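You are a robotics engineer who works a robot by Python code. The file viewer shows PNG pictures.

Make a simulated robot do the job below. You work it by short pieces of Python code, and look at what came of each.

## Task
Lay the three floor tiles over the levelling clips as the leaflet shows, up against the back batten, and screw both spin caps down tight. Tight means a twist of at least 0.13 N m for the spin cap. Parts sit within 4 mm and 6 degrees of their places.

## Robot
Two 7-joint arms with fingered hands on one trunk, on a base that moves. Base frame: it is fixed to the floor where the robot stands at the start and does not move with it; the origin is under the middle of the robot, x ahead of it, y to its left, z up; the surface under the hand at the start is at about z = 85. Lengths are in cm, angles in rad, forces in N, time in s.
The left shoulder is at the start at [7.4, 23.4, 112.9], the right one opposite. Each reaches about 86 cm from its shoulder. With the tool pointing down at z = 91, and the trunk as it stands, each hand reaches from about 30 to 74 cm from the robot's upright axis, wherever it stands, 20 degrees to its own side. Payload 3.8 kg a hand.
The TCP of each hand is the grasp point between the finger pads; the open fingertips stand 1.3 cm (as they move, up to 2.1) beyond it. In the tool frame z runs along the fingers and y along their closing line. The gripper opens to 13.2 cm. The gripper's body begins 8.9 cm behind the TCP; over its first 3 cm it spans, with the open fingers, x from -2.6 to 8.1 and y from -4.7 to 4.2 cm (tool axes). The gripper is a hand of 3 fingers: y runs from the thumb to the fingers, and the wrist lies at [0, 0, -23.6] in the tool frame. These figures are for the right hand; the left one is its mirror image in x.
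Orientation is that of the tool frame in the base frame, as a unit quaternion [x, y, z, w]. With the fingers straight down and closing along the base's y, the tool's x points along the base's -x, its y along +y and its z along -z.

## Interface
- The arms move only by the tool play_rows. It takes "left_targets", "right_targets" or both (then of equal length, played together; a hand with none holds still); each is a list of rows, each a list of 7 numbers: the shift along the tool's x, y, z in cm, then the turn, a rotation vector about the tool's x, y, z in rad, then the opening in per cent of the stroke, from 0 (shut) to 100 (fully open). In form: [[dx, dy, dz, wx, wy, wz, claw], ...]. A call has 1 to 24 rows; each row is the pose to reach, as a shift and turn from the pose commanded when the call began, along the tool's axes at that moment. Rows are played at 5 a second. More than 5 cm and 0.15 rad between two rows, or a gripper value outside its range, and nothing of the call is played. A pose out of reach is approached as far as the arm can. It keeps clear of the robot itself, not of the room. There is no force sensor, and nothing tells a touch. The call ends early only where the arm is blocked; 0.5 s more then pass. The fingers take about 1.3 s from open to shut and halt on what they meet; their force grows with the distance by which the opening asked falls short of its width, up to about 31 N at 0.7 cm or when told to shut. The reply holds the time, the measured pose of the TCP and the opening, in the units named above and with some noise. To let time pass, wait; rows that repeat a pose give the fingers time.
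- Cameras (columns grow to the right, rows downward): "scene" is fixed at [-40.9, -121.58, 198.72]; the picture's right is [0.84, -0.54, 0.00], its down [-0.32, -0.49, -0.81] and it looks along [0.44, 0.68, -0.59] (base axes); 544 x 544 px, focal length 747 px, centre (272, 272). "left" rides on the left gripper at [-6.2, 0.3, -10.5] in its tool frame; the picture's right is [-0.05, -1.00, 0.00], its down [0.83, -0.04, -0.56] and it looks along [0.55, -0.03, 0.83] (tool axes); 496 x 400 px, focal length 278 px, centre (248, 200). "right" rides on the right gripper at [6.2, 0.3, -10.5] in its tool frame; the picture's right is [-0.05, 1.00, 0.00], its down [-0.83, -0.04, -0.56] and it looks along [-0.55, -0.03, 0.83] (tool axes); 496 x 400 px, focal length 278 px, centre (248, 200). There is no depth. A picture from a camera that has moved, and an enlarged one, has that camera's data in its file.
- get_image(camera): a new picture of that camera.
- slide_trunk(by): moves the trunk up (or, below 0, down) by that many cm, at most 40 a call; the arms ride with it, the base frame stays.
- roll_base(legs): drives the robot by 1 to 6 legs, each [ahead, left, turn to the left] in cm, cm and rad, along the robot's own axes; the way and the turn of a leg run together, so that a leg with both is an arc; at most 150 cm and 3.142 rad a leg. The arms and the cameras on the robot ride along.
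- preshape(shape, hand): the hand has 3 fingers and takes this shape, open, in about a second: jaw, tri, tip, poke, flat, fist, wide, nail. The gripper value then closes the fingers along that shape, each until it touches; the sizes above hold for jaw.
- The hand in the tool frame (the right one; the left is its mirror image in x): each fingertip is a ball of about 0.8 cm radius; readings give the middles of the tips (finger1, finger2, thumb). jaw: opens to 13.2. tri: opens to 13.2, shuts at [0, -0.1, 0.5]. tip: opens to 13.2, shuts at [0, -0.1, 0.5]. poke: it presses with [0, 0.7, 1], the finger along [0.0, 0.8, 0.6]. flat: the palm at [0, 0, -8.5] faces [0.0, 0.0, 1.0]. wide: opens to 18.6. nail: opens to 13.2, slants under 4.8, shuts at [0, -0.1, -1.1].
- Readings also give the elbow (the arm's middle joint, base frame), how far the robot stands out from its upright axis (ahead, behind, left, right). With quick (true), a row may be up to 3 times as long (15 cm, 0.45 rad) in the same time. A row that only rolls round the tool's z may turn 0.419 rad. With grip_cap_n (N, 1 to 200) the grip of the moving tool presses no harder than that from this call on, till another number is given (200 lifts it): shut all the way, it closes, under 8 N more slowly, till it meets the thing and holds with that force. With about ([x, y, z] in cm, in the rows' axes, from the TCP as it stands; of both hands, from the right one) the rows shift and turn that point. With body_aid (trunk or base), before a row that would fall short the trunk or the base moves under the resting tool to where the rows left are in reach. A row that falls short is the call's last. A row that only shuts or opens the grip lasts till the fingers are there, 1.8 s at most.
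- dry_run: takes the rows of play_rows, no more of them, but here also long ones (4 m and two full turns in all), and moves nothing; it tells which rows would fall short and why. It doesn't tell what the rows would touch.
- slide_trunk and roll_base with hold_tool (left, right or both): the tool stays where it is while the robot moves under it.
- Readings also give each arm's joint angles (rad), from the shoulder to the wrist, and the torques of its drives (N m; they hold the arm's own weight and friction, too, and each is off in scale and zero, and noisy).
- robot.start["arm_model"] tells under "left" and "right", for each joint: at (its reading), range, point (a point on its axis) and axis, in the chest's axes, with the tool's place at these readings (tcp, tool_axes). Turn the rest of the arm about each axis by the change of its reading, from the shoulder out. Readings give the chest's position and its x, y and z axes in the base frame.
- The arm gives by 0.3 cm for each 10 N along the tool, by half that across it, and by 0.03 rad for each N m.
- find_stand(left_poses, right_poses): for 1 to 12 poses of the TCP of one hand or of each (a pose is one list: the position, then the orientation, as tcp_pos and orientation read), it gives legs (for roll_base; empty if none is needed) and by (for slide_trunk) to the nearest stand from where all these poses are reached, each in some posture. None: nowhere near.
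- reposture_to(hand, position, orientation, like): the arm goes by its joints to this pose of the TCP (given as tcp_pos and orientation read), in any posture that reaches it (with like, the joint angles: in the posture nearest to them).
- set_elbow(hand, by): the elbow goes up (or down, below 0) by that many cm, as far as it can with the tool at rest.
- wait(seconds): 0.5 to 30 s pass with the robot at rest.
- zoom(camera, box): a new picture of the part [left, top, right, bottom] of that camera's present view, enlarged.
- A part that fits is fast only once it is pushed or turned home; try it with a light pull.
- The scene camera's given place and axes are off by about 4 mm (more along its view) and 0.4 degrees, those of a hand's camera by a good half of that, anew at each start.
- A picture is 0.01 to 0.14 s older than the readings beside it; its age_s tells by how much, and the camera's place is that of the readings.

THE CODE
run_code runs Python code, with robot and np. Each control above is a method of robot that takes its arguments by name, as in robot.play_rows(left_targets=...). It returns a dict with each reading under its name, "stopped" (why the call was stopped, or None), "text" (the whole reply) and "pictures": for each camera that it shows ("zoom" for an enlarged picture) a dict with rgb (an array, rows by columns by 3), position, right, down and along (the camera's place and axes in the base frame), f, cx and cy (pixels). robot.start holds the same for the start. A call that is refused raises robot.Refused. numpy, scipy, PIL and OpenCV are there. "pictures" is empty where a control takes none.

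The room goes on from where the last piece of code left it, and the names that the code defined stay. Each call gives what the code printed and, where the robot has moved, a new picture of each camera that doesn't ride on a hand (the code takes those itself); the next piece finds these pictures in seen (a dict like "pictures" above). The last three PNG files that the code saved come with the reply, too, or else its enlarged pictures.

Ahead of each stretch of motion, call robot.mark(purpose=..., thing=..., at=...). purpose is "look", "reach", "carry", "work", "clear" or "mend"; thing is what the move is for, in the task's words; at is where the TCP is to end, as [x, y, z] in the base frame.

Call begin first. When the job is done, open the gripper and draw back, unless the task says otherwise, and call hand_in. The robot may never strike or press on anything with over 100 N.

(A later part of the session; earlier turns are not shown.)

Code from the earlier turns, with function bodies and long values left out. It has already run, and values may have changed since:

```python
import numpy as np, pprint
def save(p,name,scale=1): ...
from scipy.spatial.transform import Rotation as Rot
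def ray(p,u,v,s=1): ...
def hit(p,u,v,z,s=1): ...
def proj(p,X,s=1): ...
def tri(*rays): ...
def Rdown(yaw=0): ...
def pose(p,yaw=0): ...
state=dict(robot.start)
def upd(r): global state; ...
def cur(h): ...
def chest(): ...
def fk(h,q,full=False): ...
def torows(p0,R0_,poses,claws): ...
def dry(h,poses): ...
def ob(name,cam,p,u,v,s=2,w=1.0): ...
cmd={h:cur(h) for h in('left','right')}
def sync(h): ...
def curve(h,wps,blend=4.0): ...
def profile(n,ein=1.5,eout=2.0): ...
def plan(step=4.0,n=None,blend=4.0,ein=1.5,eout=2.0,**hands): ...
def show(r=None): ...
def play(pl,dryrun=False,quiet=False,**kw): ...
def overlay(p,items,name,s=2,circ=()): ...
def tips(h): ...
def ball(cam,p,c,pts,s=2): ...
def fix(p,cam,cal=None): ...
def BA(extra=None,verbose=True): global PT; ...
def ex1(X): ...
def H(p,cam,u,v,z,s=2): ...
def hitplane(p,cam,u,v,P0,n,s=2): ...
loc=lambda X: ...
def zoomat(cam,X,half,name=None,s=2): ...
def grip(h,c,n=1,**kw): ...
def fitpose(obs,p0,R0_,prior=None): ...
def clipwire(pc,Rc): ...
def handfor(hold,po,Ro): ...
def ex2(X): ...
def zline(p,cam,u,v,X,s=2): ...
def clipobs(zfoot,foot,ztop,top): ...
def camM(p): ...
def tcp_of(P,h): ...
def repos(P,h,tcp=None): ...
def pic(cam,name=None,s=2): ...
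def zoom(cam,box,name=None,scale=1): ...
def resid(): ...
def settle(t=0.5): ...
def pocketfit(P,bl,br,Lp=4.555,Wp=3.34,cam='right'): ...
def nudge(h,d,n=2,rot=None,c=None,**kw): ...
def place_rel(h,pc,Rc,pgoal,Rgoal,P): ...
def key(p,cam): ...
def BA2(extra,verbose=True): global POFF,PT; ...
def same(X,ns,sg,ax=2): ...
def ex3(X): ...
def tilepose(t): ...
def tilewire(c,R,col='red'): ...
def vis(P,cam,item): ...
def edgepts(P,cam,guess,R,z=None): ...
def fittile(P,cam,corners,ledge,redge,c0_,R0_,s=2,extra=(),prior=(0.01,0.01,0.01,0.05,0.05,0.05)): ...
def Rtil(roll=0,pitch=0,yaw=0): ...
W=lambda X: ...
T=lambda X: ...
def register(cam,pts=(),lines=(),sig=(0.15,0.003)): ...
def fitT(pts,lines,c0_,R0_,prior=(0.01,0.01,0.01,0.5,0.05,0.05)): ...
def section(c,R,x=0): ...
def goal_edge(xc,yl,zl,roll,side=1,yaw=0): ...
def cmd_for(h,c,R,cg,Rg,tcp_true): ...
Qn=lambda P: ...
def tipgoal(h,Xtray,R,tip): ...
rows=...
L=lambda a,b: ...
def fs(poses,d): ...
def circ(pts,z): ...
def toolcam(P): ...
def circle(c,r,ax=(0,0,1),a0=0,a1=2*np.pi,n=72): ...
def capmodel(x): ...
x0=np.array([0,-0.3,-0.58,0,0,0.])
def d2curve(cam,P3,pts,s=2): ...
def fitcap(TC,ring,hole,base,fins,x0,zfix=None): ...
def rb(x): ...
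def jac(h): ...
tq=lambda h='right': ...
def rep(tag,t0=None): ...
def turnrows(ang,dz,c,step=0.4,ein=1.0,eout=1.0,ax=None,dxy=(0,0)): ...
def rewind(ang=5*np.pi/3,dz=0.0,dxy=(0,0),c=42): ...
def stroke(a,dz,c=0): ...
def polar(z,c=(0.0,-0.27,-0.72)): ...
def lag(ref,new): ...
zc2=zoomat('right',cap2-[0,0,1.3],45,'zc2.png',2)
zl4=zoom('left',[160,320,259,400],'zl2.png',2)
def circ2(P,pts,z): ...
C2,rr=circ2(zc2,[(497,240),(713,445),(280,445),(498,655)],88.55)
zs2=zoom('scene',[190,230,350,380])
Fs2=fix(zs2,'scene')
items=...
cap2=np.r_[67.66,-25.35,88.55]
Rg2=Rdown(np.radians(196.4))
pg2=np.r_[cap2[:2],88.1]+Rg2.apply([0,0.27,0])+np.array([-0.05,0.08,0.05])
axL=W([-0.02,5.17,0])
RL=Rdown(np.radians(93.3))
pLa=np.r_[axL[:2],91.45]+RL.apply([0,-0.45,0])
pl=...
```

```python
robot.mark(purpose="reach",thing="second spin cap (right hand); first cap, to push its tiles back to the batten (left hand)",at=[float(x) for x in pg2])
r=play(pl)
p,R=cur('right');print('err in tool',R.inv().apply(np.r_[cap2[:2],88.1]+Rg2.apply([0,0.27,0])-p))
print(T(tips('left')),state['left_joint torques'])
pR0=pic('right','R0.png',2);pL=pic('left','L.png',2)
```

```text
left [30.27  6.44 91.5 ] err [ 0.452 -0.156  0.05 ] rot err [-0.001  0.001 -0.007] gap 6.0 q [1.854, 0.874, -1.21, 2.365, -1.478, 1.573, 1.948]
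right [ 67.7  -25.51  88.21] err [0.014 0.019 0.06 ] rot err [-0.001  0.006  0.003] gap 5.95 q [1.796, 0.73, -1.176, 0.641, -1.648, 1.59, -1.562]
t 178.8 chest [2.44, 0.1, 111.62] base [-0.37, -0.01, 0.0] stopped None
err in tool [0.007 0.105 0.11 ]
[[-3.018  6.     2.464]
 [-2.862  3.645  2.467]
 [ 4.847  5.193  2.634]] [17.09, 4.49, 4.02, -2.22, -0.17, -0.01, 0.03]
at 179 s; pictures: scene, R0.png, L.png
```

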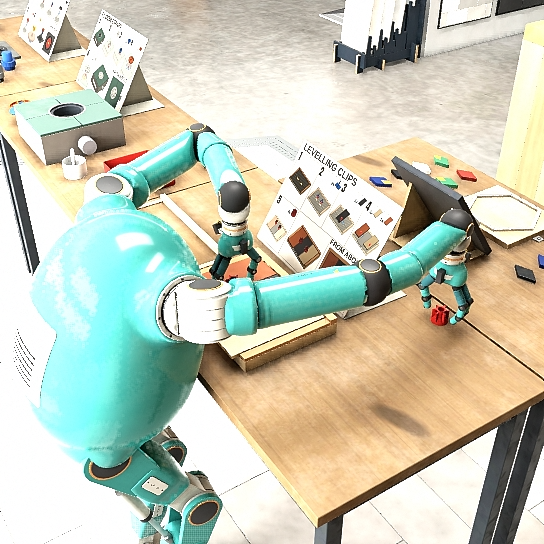

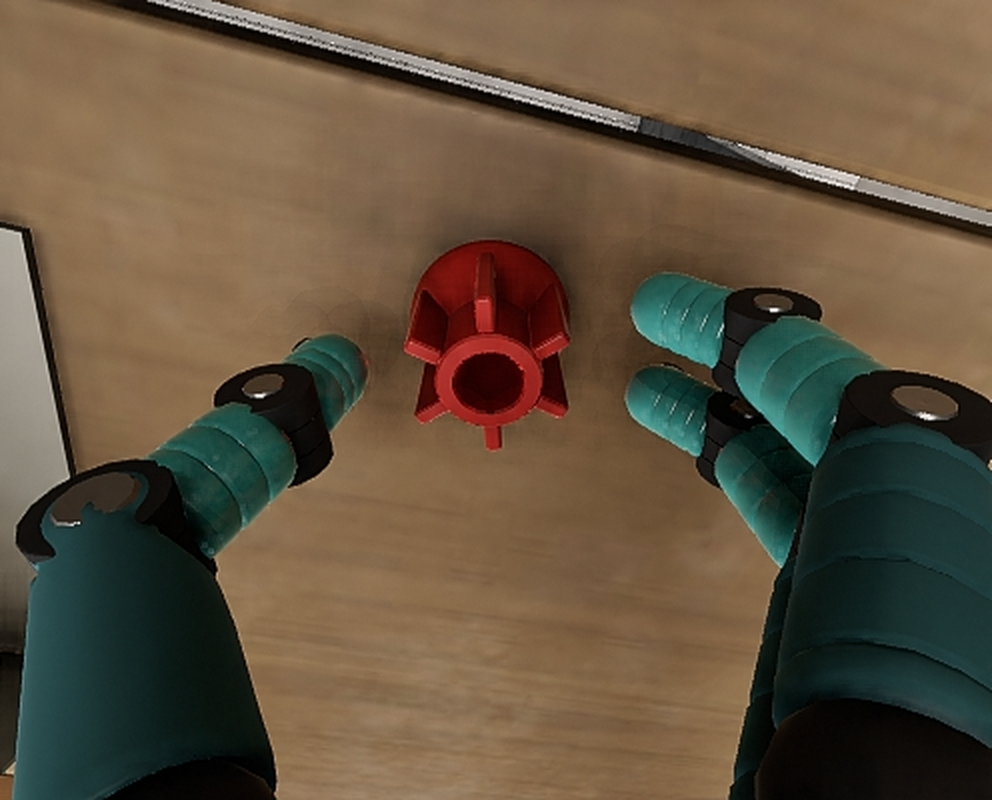

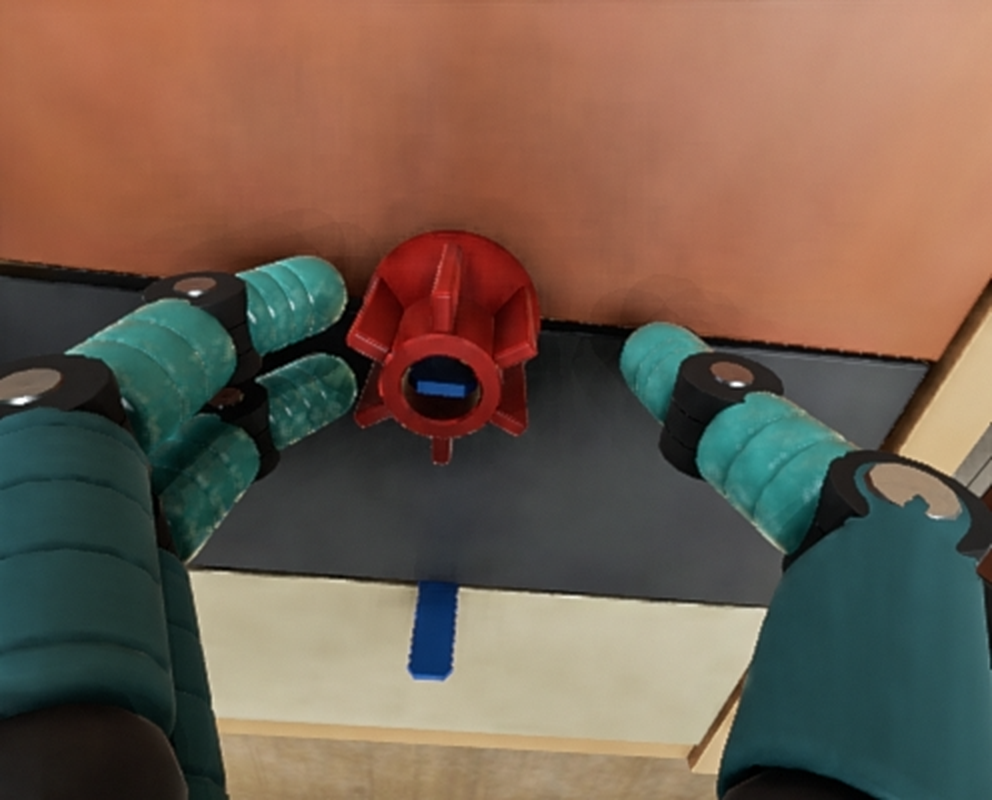

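```python
zb0=zoom('left',[413,150,496,235],'zb0.png',2)
tL0=tq('left')
robot.mark(purpose="mend",thing="red and dark tiles, pushed back up to the batten by their cap",at=[float(x) for x in cmd['left'][0]+[0.85,0.2,0]])
pl=plan(n=4,ein=0,eout=1.5,left=[(cmd['left'][0]+[0.3,0.2,0],None,46),(cmd['left'][0]+[0.85,0.2,0],None,46)])
pl['right']=[(cmd['right'][0],cmd['right'][1],0)]*4
r=play(pl,grip_cap_n=20)
print(T(tips('left')),tq('left')-tL0,state['right_fingertips'])
zb1=zoom('left',[413,150,496,235],'zb1.png',2);pL=pic('left','L.png',2)
```

```text
left [30.84  6.68 91.36] err [ 0.172 -0.116 -0.09 ] rot err [-0.001  0.001 -0.007] gap 6.16 q [1.85, 0.888, -1.206, 2.349, -1.477, 1.574, 1.918]
right [ 67.68 -25.51  88.22] err [-0.006  0.019  0.07 ] rot err [-0.001  0.006  0.003] gap 3.01 q [1.796, 0.73, -1.176, 0.641, -1.648, 1.59, -1.562]
t 180.0 chest [2.42, 0.11, 111.62] base [-0.37, -0.01, 0.0] stopped None
[[-2.518  6.263  2.344]
 [-2.451  3.884  2.317]
 [ 5.418  5.429  2.494]] [ 1.55 -0.04  0.13 -0.37 -0.58  0.23  0.07] [[1.18, 2.36, 0.51], [-1.19, 2.33, 0.55], [-0.01, -2.34, 0.46]]
at 180 s; pictures: scene, zb0.png, zb1.png, L.png
```

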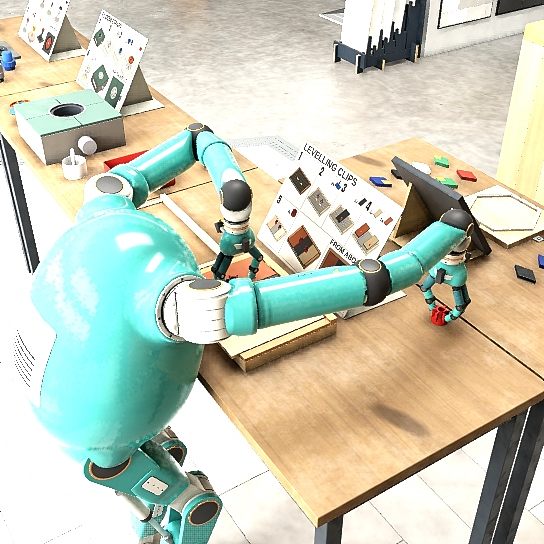

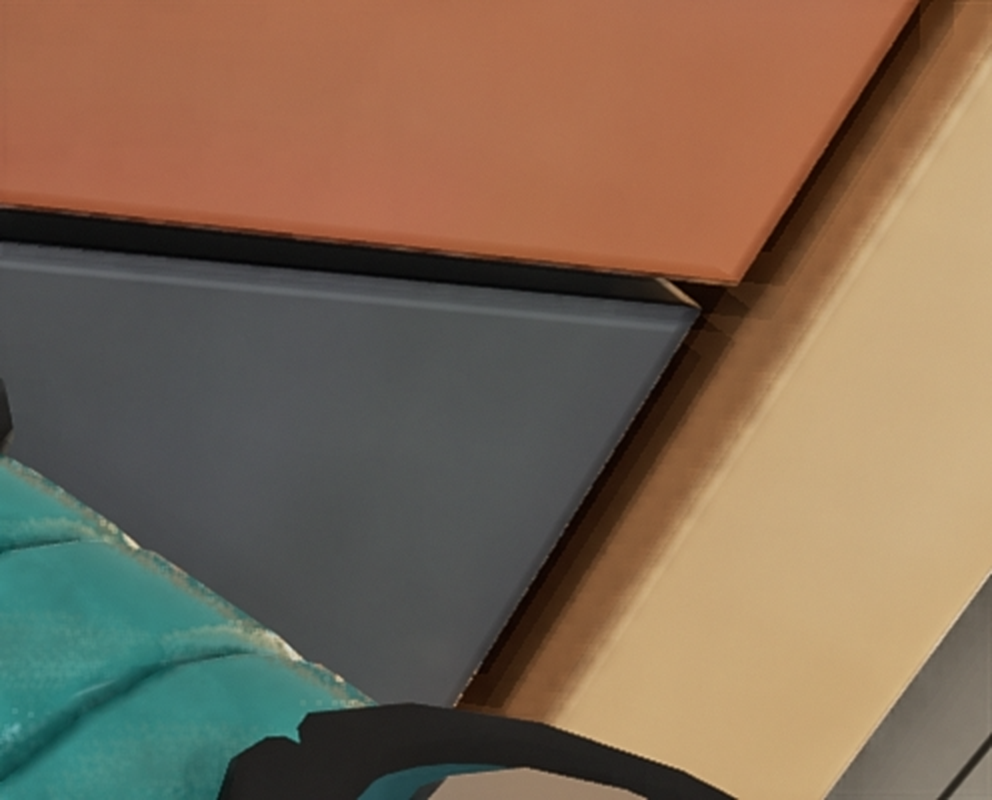

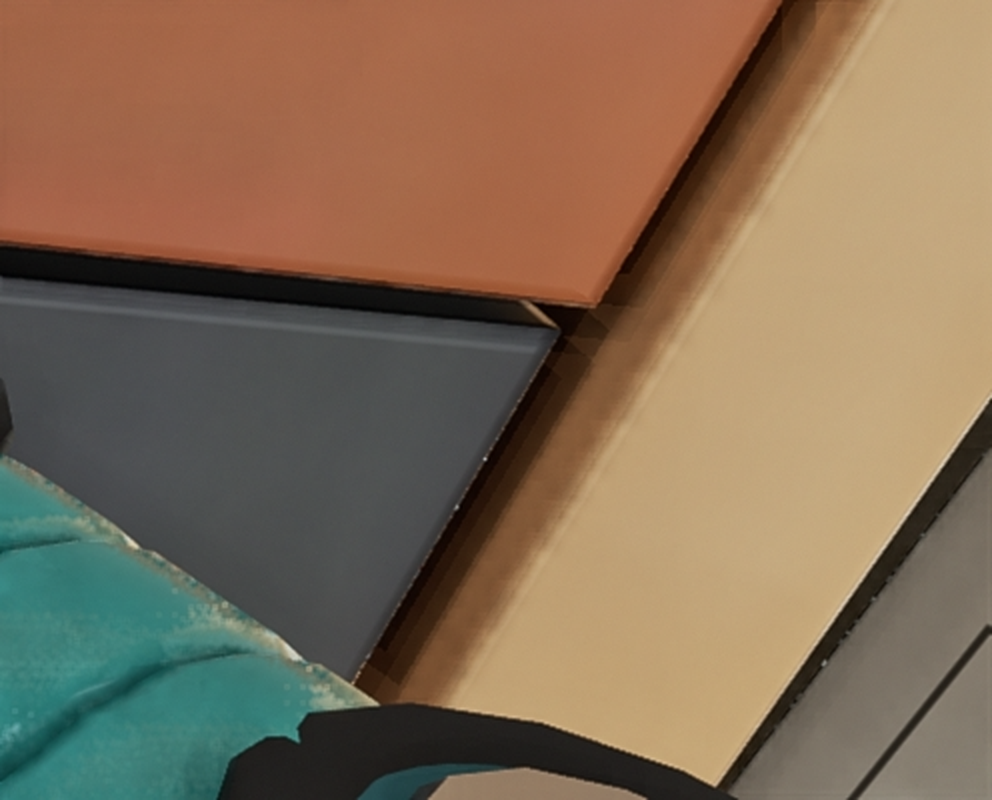

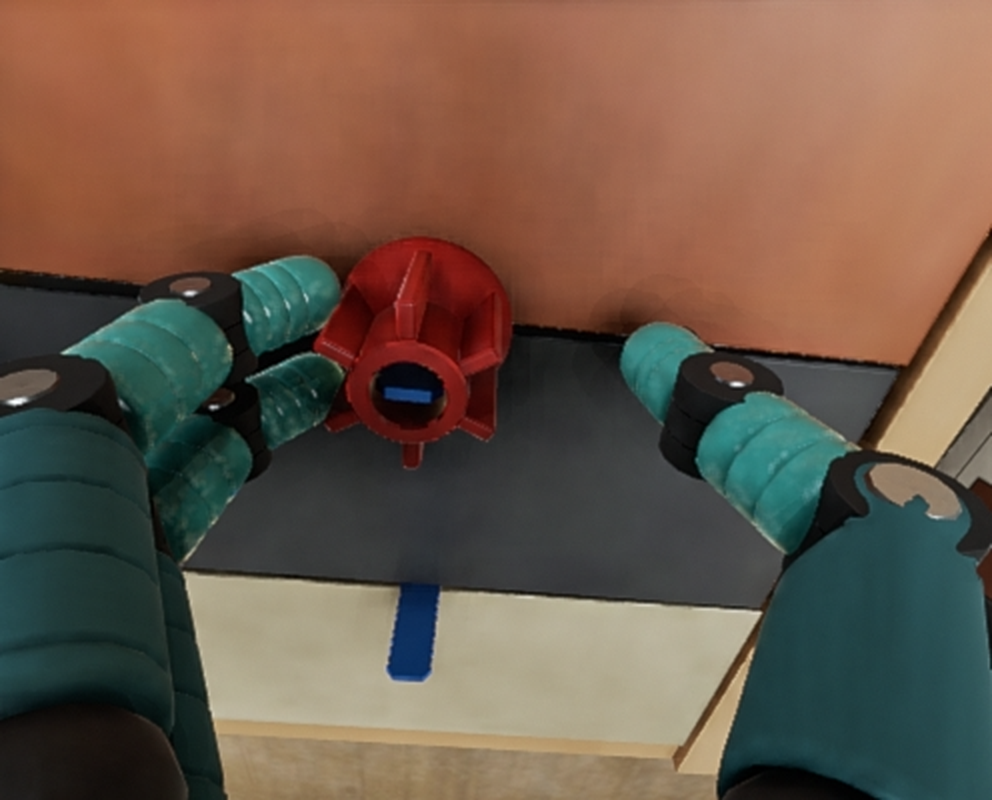

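```python
pl=plan(n=3,ein=0,eout=1.5,left=[(cmd['left'][0]+[0.45,0.0,0],None,46)])
pl['right']=[(cmd['right'][0],cmd['right'][1],0)]*3
r=play(pl,grip_cap_n=20)
print(T(tips('left')),tq('left')-tL0,state['right_fingertips'])
zb2=zoom('left',[413,150,496,235],'zb1.png',2);pL=pic('left','L.png',2);zA2=zoom('right',[196,108,296,230],'zA.png',2)
```

```text
left [30.98  6.65 91.51] err [-0.138 -0.146  0.06 ] rot err [-0.003  0.006 -0.007] gap 6.27 q [1.848, 0.888, -1.206, 2.337, -1.475, 1.576, 1.904]
right [ 67.72 -25.58  88.14] err [ 0.034 -0.051 -0.01 ] rot err [-0.001  0.006  0.003] gap 2.62 q [1.794, 0.731, -1.176, 0.644, -1.648, 1.588, -1.562]
t 181.1 chest [2.43, 0.08, 111.65] base [-0.37, -0.01, 0.0] stopped None
[[-2.552  6.274  2.49 ]
 [-2.485  3.885  2.457]
 [ 5.556  5.398  2.627]] [ 1.26  2.36  0.36 -1.99 -1.92  0.53  0.04] [[1.23, 2.11, 0.47], [-1.17, 2.11, 0.53], [0.0, -1.94, 0.28]]
at 181 s; pictures: scene, zb1.png, L.png, zA.png
```

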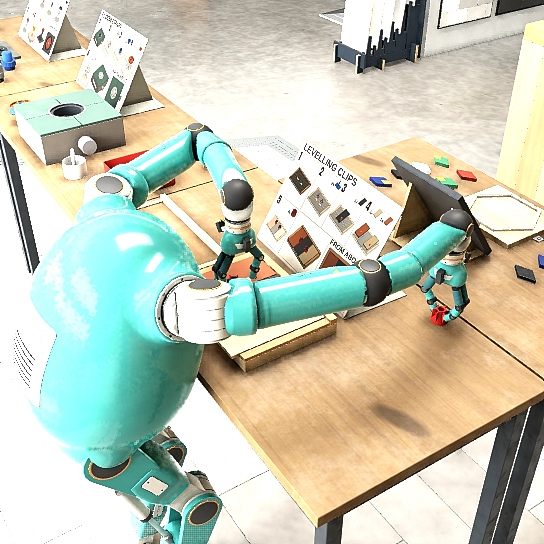

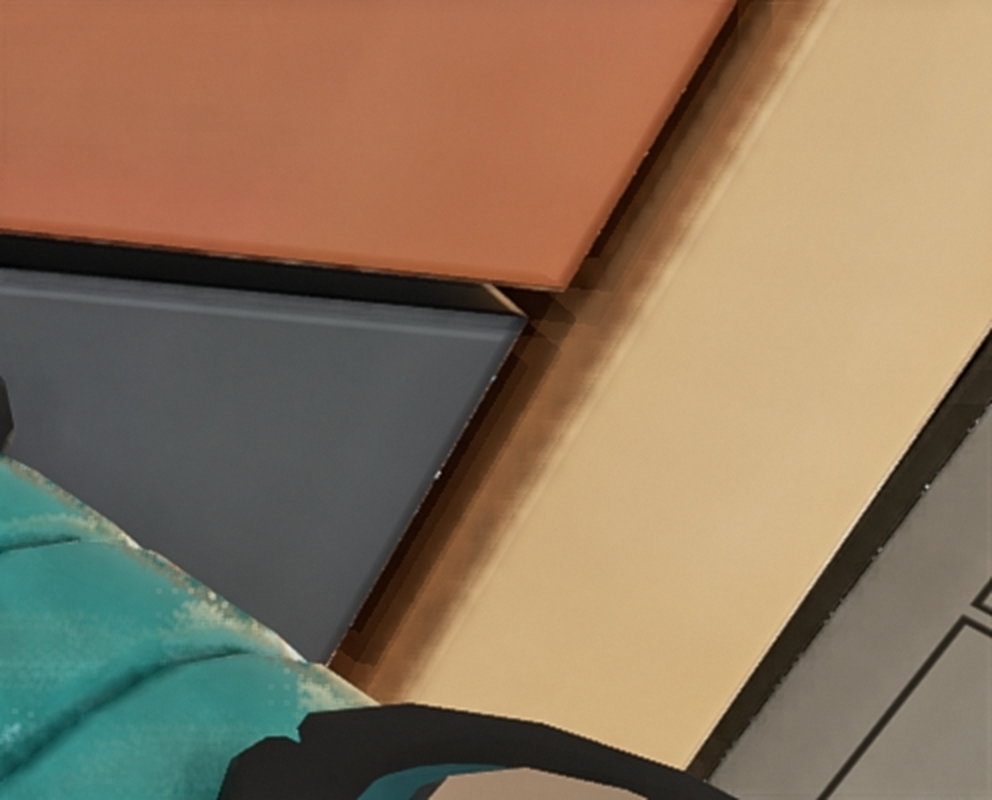

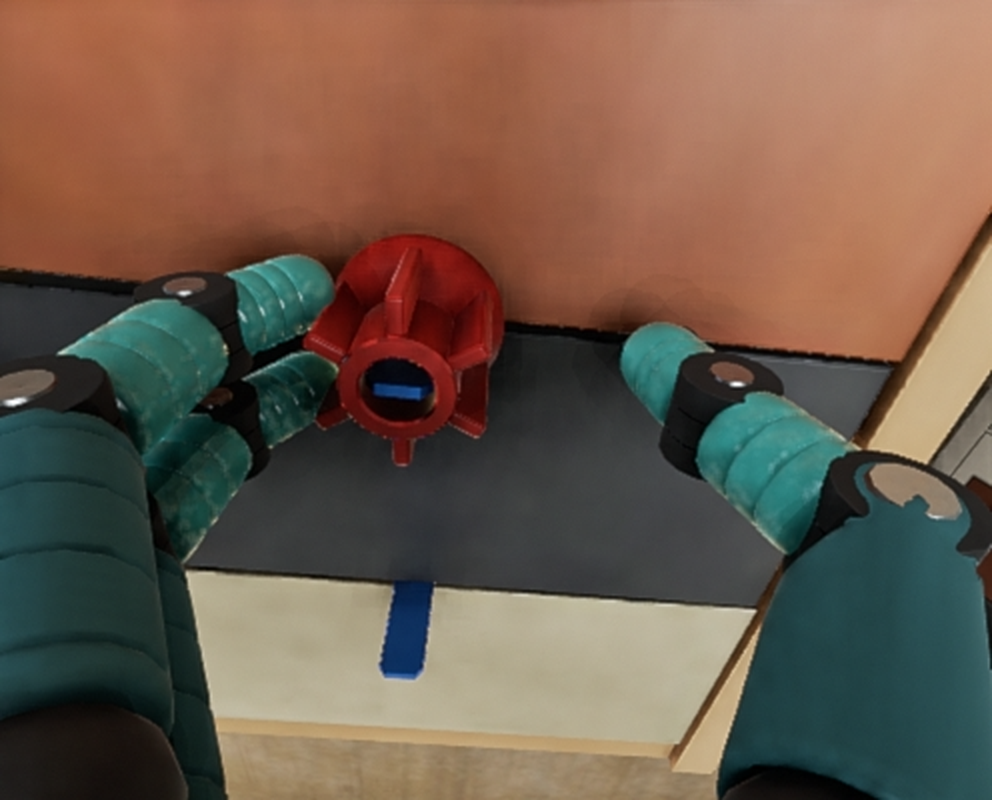

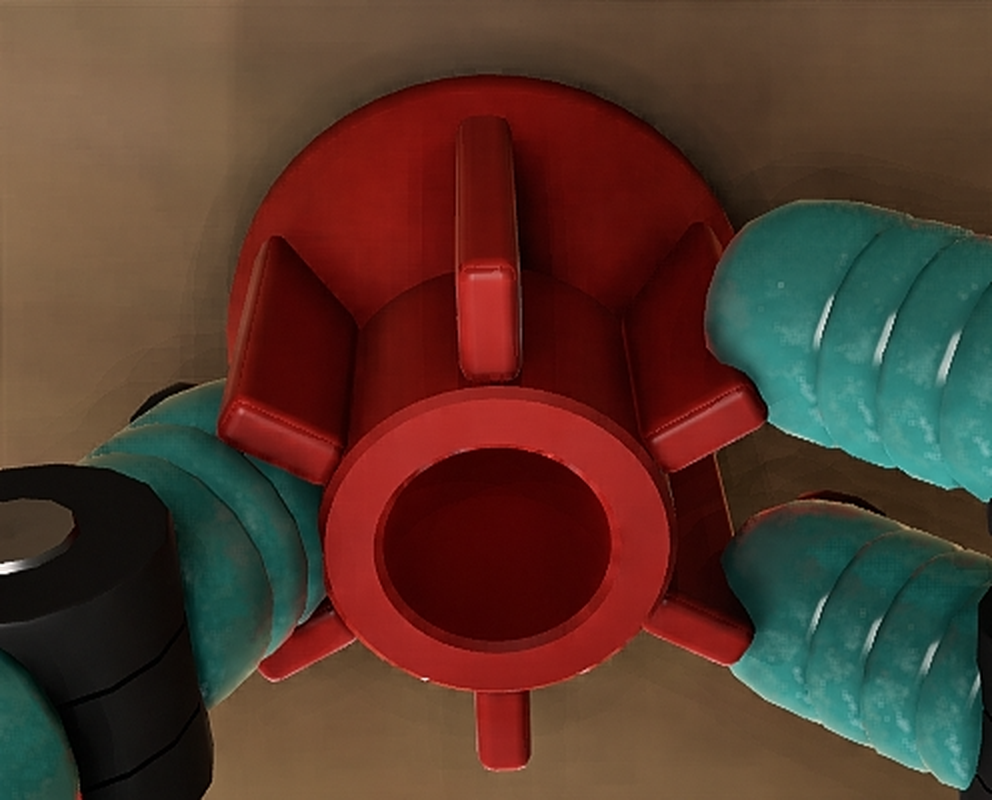

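```python
xA2,e=fitcap(toolcam(zA2),[(319,540),(677,535),(500,692),(495,385)],[(374,548),(621,546),(500,653)],[(488,74),(227,320),(300,150),(670,140)],{0:(488,266),1:(755,397),2:(742,648),3:(503,769),4:(268,668),5:(228,418)},x0);print(xA2,e)
FLn=fix(pL,'left');print('right stem by left cam',T(H(pL,'left',401,674,92.73)),T(H(pL,'left',412,581,89.3)))
capT=np.array([0.03,-0.17,-0.45])
stemR=W([0.06,-5.16,4.23])
Rs=Rdown(np.radians(345))
ph=stemR+[0,0,1.0+3.35]-Rs.apply(capT)
pv=np.array([38,20.5,98.]);RV=Rdown(np.radians(75))
pr=plan(step=4.4,ein=1.5,eout=2.5,blend=5,right=[(cmd['right'][0]+[-2.0,0,6],Rdown(np.radians(208)),0),(np.array([43,-21,98.5]),Rdown(np.radians(280)),0),(ph+[1.2,-1.8,1.8],Rdown(np.radians(339)),0),(ph,Rs,0)])
n=len(pr['right'])
pl=plan(step=3.2,ein=1.5,eout=2.0,blend=1.5,left=[(cmd['left'][0]+[-1.1,0,0.3],None,46),(cmd['left'][0]+[-1.1,0,5.5],None,46),(pv,RV,40)])
print(n,len(pl['left']))
pl['left']+= [pl['left'][-1]]*(n-len(pl['left']));pl['right']=pr['right']
play(pl,dryrun=True)
for a_,b_ in zip(pl['left'],pl['right']): print(a_[0],b_[0],round(np.degrees((b_[1]*Rdown(1.5*np.pi).inv()).as_rotvec()[2])+270))
```

```text
[-0.008 -0.169 -0.546  0.02   0.017  0.022] 3.470226348913093
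right stem by left cam [ 0.006 -5.031  4.23 ] [-0.123 -5.145  0.8  ]
20 9
20 rows; every row is in reach
left fingertips at the last pose, as now bent (base frame): [[34.5, 22.6, 97.5], [33.8, 20.3, 97.4], [41.8, 19.4, 97.6]]
right fingertips at the last pose, as now bent (base frame): [[29.0, -1.4, 96.1], [31.3, -2.0, 96.1], [29.1, -5.5, 96.3]]
[30.225  6.796 91.779] [ 67.232 -25.529  89.511] 199
[30.018  6.796 94.652] [ 65.721 -25.466  93.157] 207
[30.436  7.513 96.907] [ 63.448 -25.082  94.579] 215
[31.91  10.043 97.199] [ 60.857 -24.565  95.076] 223
[33.432 12.657 97.399] [ 58.267 -24.048  95.573] 232
[34.955 15.272 97.599] [ 55.677 -23.531  96.069] 240
[36.477 17.886 97.8  ] [ 53.086 -23.014  96.566] 248
[37.619 19.846 97.95 ] [ 50.496 -22.496  97.063] 256
[38.  20.5 98. ] [ 47.905 -21.979  97.559] 264
[38.  20.5 98. ] [ 45.329 -21.437  98.048] 273
[38.  20.5 98. ] [ 43.032 -20.372  98.378] 281
[38.  20.5 98. ] [ 41.117 -18.595  98.489] 289
[38.  20.5 98. ] [ 39.415 -16.422  98.479] 297
[38.  20.5 98. ] [ 37.712 -14.249  98.47 ] 306
[38.  20.5 98. ] [ 36.01  -12.076  98.46 ] 314
[38.  20.5 98. ] [34.308 -9.902 98.45 ] 322
[38.  20.5 98. ] [32.606 -7.729 98.44 ] 330
[38.  20.5 98. ] [30.907 -5.538 98.284] 338
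[38.  20.5 98. ] [29.913 -4.096 97.123] 343
[38.  20.5 98. ] [29.584 -3.603 96.63 ] 345
at 181 s; pictures: scene
```

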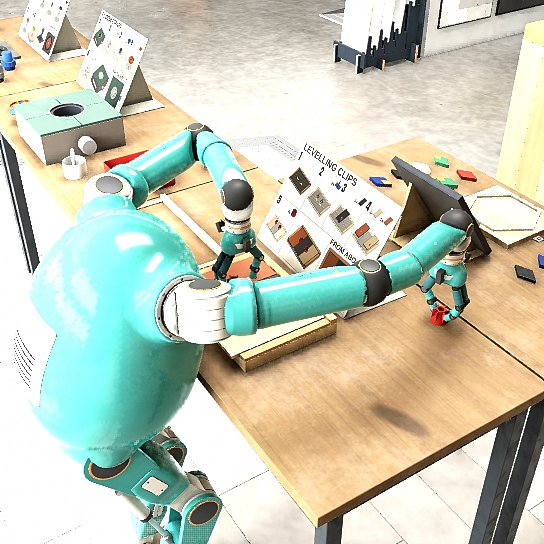

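```python
pr=plan(step=4.4,ein=1.5,eout=2.5,blend=5,right=[(cmd['right'][0]+[-1.5,-0.3,6],Rdown(np.radians(207)),0),(np.array([44,-24,98.5]),Rdown(np.radians(272)),0),(ph+[1.2,-1.8,1.8],Rdown(np.radians(339)),0),(ph,Rs,0)])
n=len(pr['right']);pl['right']=pr['right'];pl['left']=(pl['left']+[pl['left'][-1]]*5)[:n]
robot.mark(purpose="carry",thing="second spin cap, to the right clip's stem",at=[float(x) for x in ph])
r=play(pl)
print(state["right joints allow a turn about the tool's z of"],state['right_joint torques'],state['right_fingertips'])
pL=pic('left','L.png',2);zB=zoom('right',[196,104,296,226],'zB.png',2);zl2=zoomat('left',W([0,-5.16,4.0]),45,'zl2.png',2)
```

```text
left [38.13 20.22 98.23] err [ 0.13 -0.28  0.23] rot err [ 0.     0.    -0.005] gap 5.33 q [1.747, 1.353, -0.984, 2.225, -1.304, 1.691, 1.042]
right [29.49 -3.45 96.35] err [-0.094  0.153 -0.28 ] rot err [0.003 0.004 0.001] gap 2.61 q [1.89, 0.761, -1.038, 2.295, -1.358, 1.717, -2.478]
t 185.6 chest [2.53, 0.11, 111.5] base [-0.37, -0.01, 0.0] stopped None
[5.585, -0.524] [11.57, 2.81, 4.87, -1.73, -0.23, -0.25, 0.16] [[1.24, 2.12, 0.47], [-1.17, 2.11, 0.53], [0.0, -1.94, 0.28]]
at 186 s; pictures: scene, L.png, zB.png, zl2.png
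```

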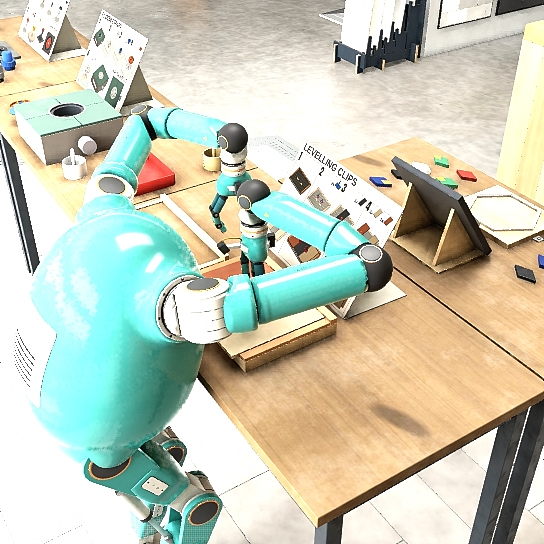

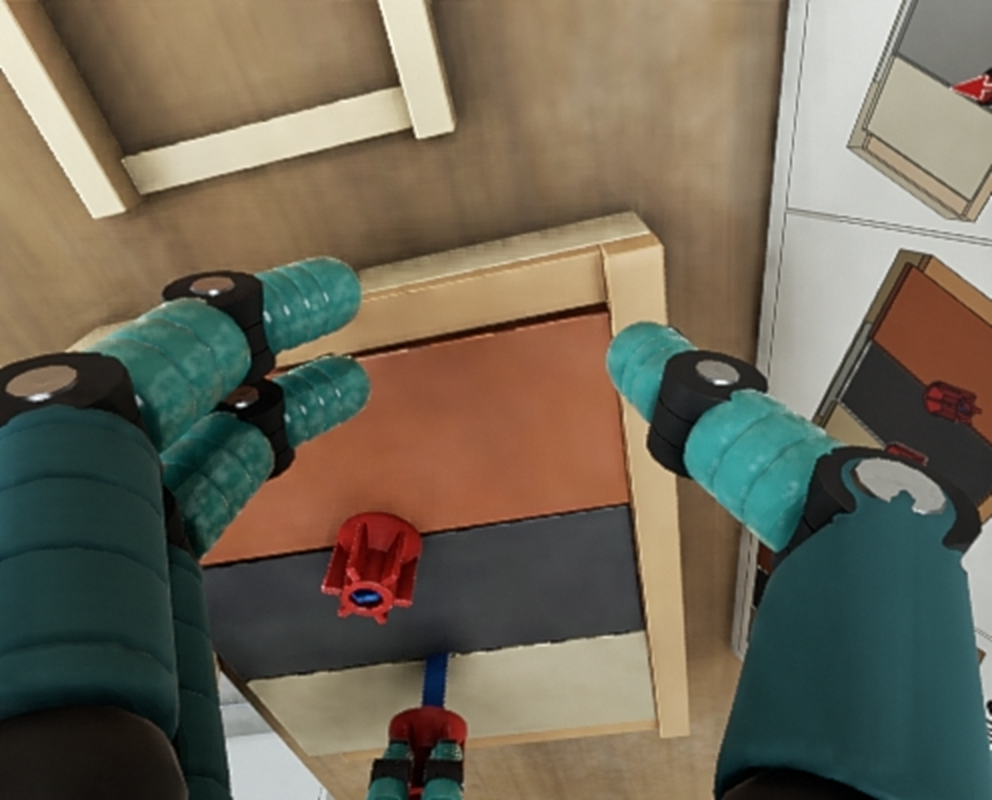

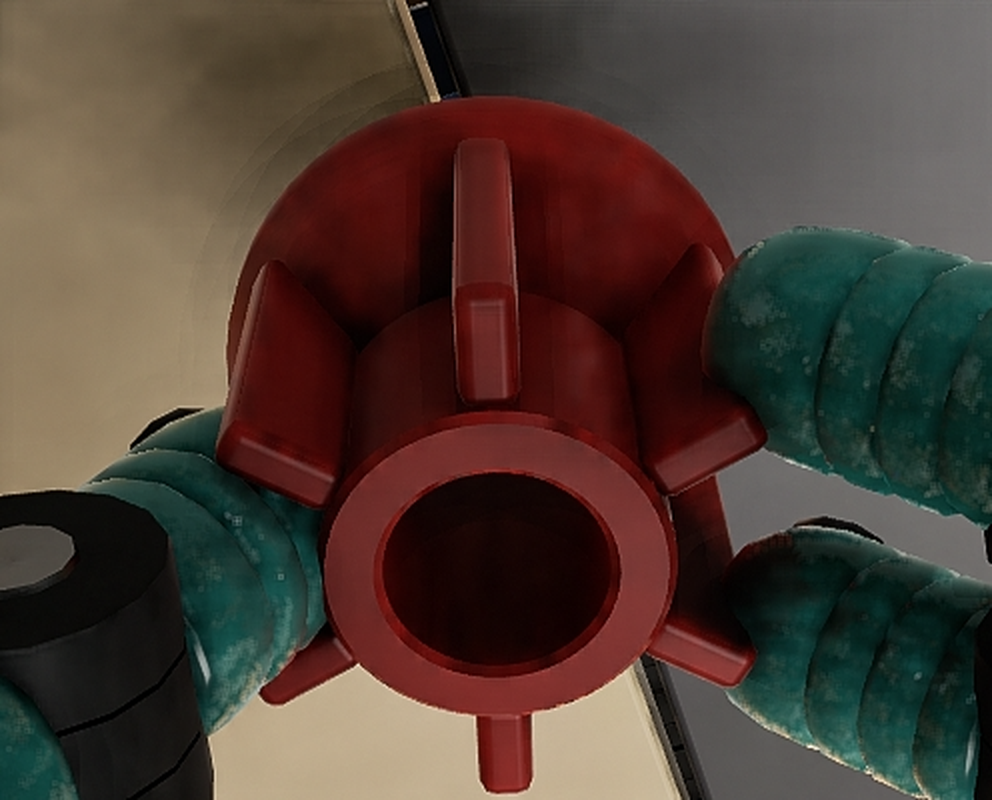

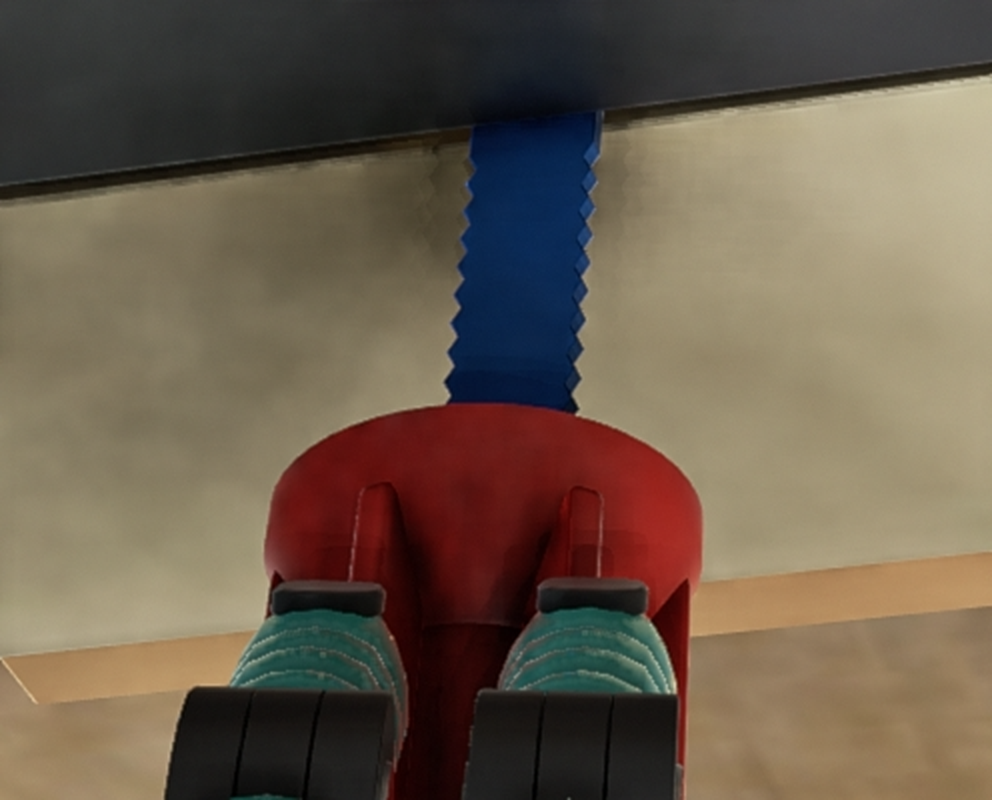

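```python
xB,e=fitcap(toolcam(zB),[(320,565),(678,560),(502,716),(497,410)],[(374,573),(622,571),(502,677)],[(488,97),(227,340),(300,173),(670,161)],{0:(486,288),1:(755,421),2:(744,672),3:(506,792),4:(268,692),5:(227,441)},x0);print(xB,e)
Rr=zB['R'];cb=zB['tcp']+Rr.apply(xB[:3]+Rot.from_rotvec(xB[3:]).apply([0,0,3.2]));ct=zB['tcp']+Rr.apply(xB[:3]);print('base',T(cb),'top',T(ct))
for u,v in [(392,0),(437,0),(427,103),(472,95),(668,800),(712,800)]: print(T(H(zB,'right',u,v,89.3)))
```

```text
[ 0.012 -0.163 -0.553  0.018  0.021  0.018] 3.053080442672172
base [-0.103 -5.044  5.204] top [-0.012 -5.005  8.403]
[-1.993 -5.445  0.8  ]
[-1.859 -5.038  0.8  ]
[-0.96  -5.461  0.8  ]
[-0.896 -5.016  0.8  ]
[ 8.222 -5.554  0.8  ]
[ 8.395 -5.033  0.8  ]
at 186 s; pictures: none, as the robot has not moved
```

```python
capax=np.array([0.0,-0.17,0.0])
t0=tq()
robot.mark(purpose="carry",thing="second spin cap, down over the right stem",at=[29.55,-3.7,93.3])
rows=turnrows(-0.3,0,0,step=0.11,ein=0,eout=0)
P0=cmd['right'][0].copy();zs_=[-0.45,-1.2,-1.9];xy=[(0.02,-0.15),(0.02,-0.17),(0.02,-0.17)]
rows=[(p+np.array([xy[i][0],xy[i][1],zs_[i]]),R,c) for i,(p,R,c) in enumerate(rows)]
play({'right':rows},quiet=True)
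e,F=rep('in',t0);t1=tq()
zl2=zoomat('left',W([0,-5.16,3.0]),45,'zl2.png',2);zC=zoom('right',[196,104,296,226],'zC.png',2)
```

```text
Traceback (most recent call last):
  File "code134", line 4, in <module>
    rows=turnrows(-0.3,0,0,step=0.11,ein=0,eout=0)
  File "code112", line 6, in turnrows
    while np.diff(np.r_[0,profile(n,ein,eout)]).max()*abs(ang)>step: n+=1
                          ~~~~~~~^^^^^^^^^^^^
  File "code9", line 32, in profile
    t=np.arange(n)+0.5
      ~~~~~~~~~^^^
<run_path>.BrokenOff: this piece has run for an hour
at 186 s; pictures: none, as the robot has not moved
```

```python
def profile(n,ein=1.5,eout=2.0):
    t=np.arange(n)+0.5;v=np.ones(n)
    if ein: v=np.minimum(v,t/ein)
    if eout: v=np.minimum(v,(n-t)/eout)
    return np.cumsum(v)/v.sum()
rows=turnrows(-0.3,0,0,step=0.11,ein=0,eout=0);assert len(rows)==3
zs_=[-0.45,-1.2,-1.9];xy=[(0.02,-0.15),(0.02,-0.17),(0.02,-0.17)]
rows=[(p+np.array([xy[i][0],xy[i][1],zs_[i]]),R,c) for i,(p,R,c) in enumerate(rows)]
play({'right':rows},quiet=True)
e,F=rep('in',t0);t1=tq()
zl2=zoomat('left',W([0,-5.16,3.0]),45,'zl2.png',2);zC=zoom('right',[196,104,296,226],'zC.png',2)
```

```text
in T [ 0.2  -5.22  6.08] err [ 0.1  -0.05 -0.15] rot [-0.     0.006  0.004] tq [11.47  2.86  5.35 -1.3  -0.16  0.    0.1 ] F [ 0.9  0.9 -1.5] j7 -2.784 gap 2.62
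at 186 s; pictures: scene, zl2.png, zC.png
```

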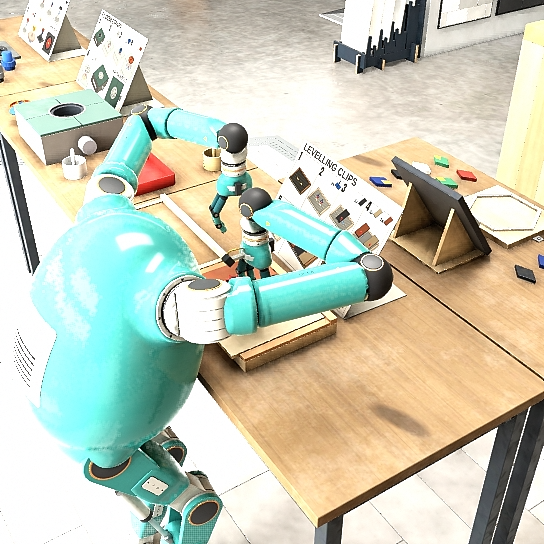

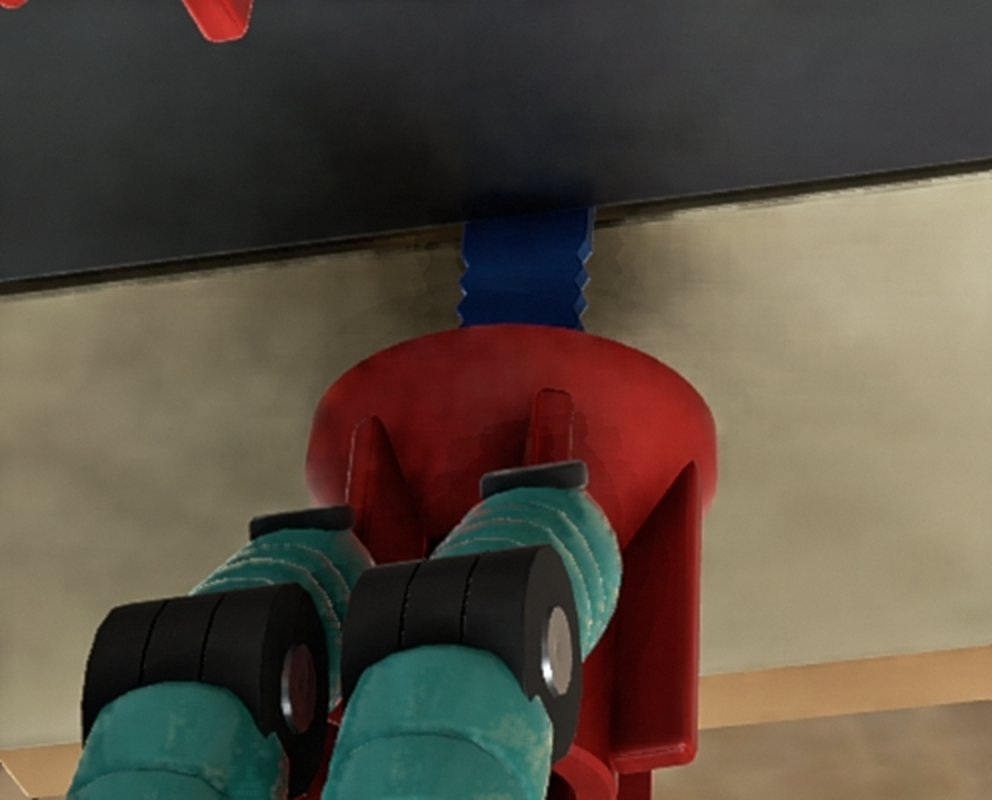

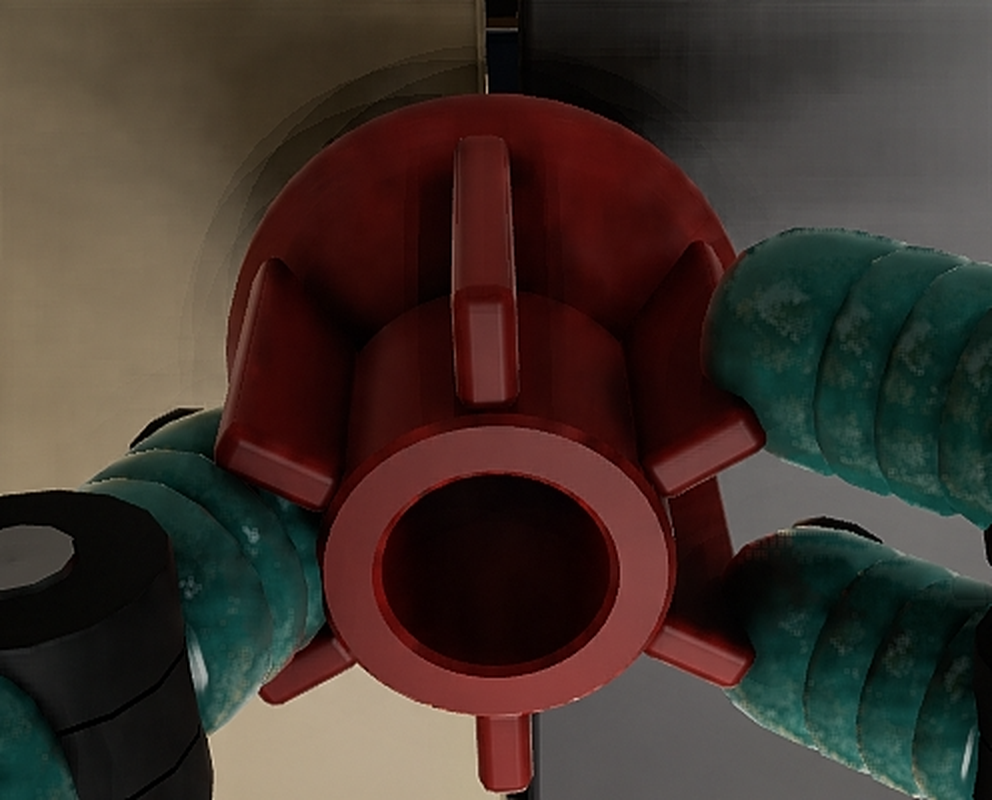

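```python
play(plan(n=3,ein=0,eout=2.5,right=[(cmd['right'][0]+[-0.05,0,-1.5],None,0)]),quiet=True)
e,F=rep('dn',t1)
if e[2]<0.08 and F[2]<3:
    nudge('right',[0,0,-0.2],n=1,c=0,quiet=True);e,F=rep('dn',t1)
LB=[176,310,266,383]
zl2=zoom('left',LB,'zl2.png',2);zC=zoom('right',[196,104,296,226],'zC.png',2)
```

```text
dn T [ 0.14 -5.2   4.92] err [ 0.09 -0.03  0.19] rot [ 0.006  0.004 -0.   ] tq [ 9.65  3.37  2.76 -0.69 -0.15  0.43  0.18] F [-0.3  2.7  7.3] j7 -2.782 gap 2.62
at 187 s; pictures: scene, zl2.png, zC.png
```

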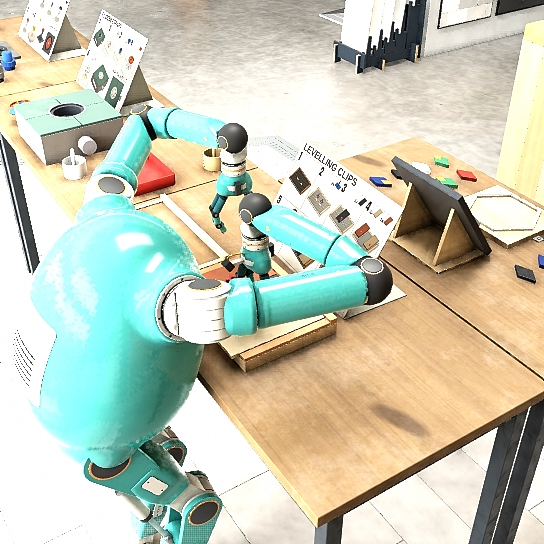

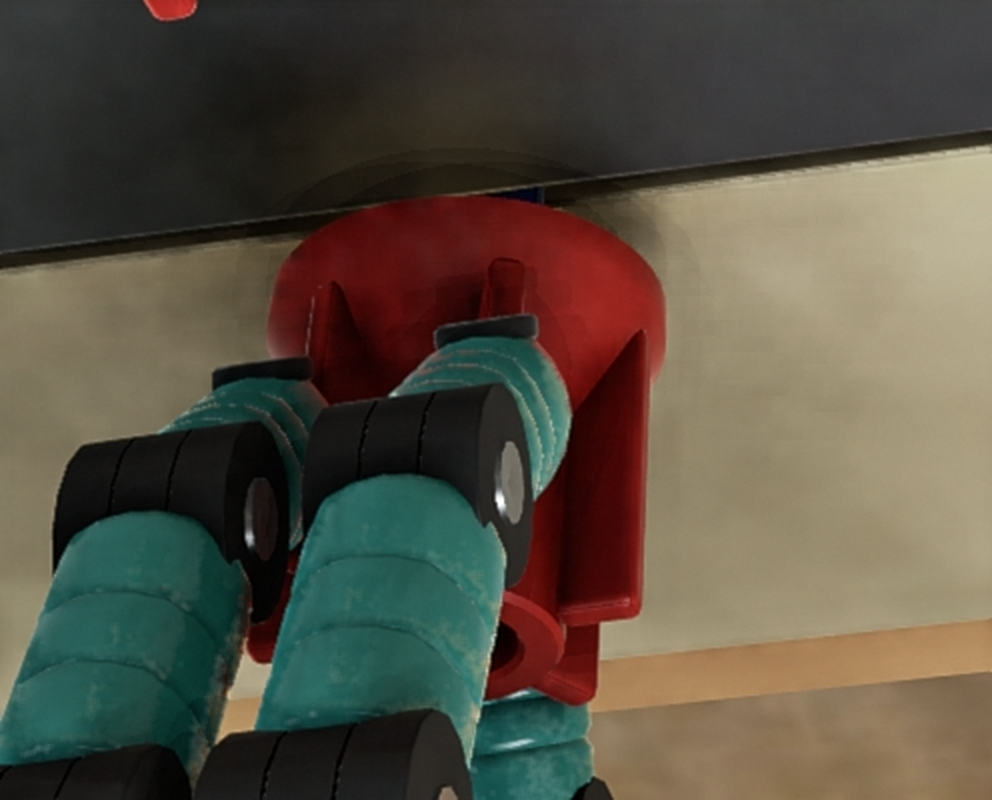

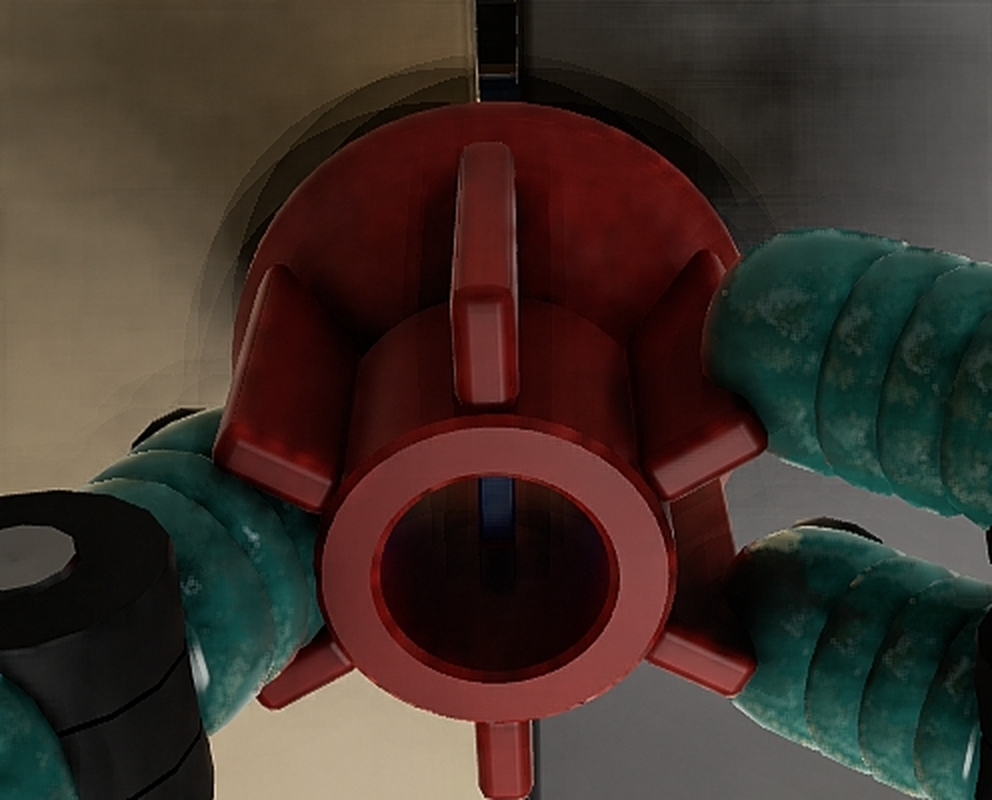

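```python
robot.mark(purpose="work",thing="second spin cap, screwed down clockwise",at=[29.5,-3.7,92.1])
turned=0.0;a1=5.65
r=play({'right':turnrows(a1,-0.16,0,step=0.415,ein=1.0,eout=1.0,dxy=(0,0.05))},quiet=True);turned+=a1
rep('turn',t1)
zl2=zoom('left',LB,'zl2.png',2);zC=zoom('right',[196,108,296,230],'zC.png',2)
```

```text
turn T [-0.11 -5.11  4.55] err [-0.06  0.04 -0.02] rot [0.009 0.003 0.001] tq [11.38  4.1   3.45 -2.1  -0.49  0.76  0.16] F [-4.   3.   3.4] j7 2.841 gap 2.56
at 191 s; pictures: scene, zl2.png, zC.png
```

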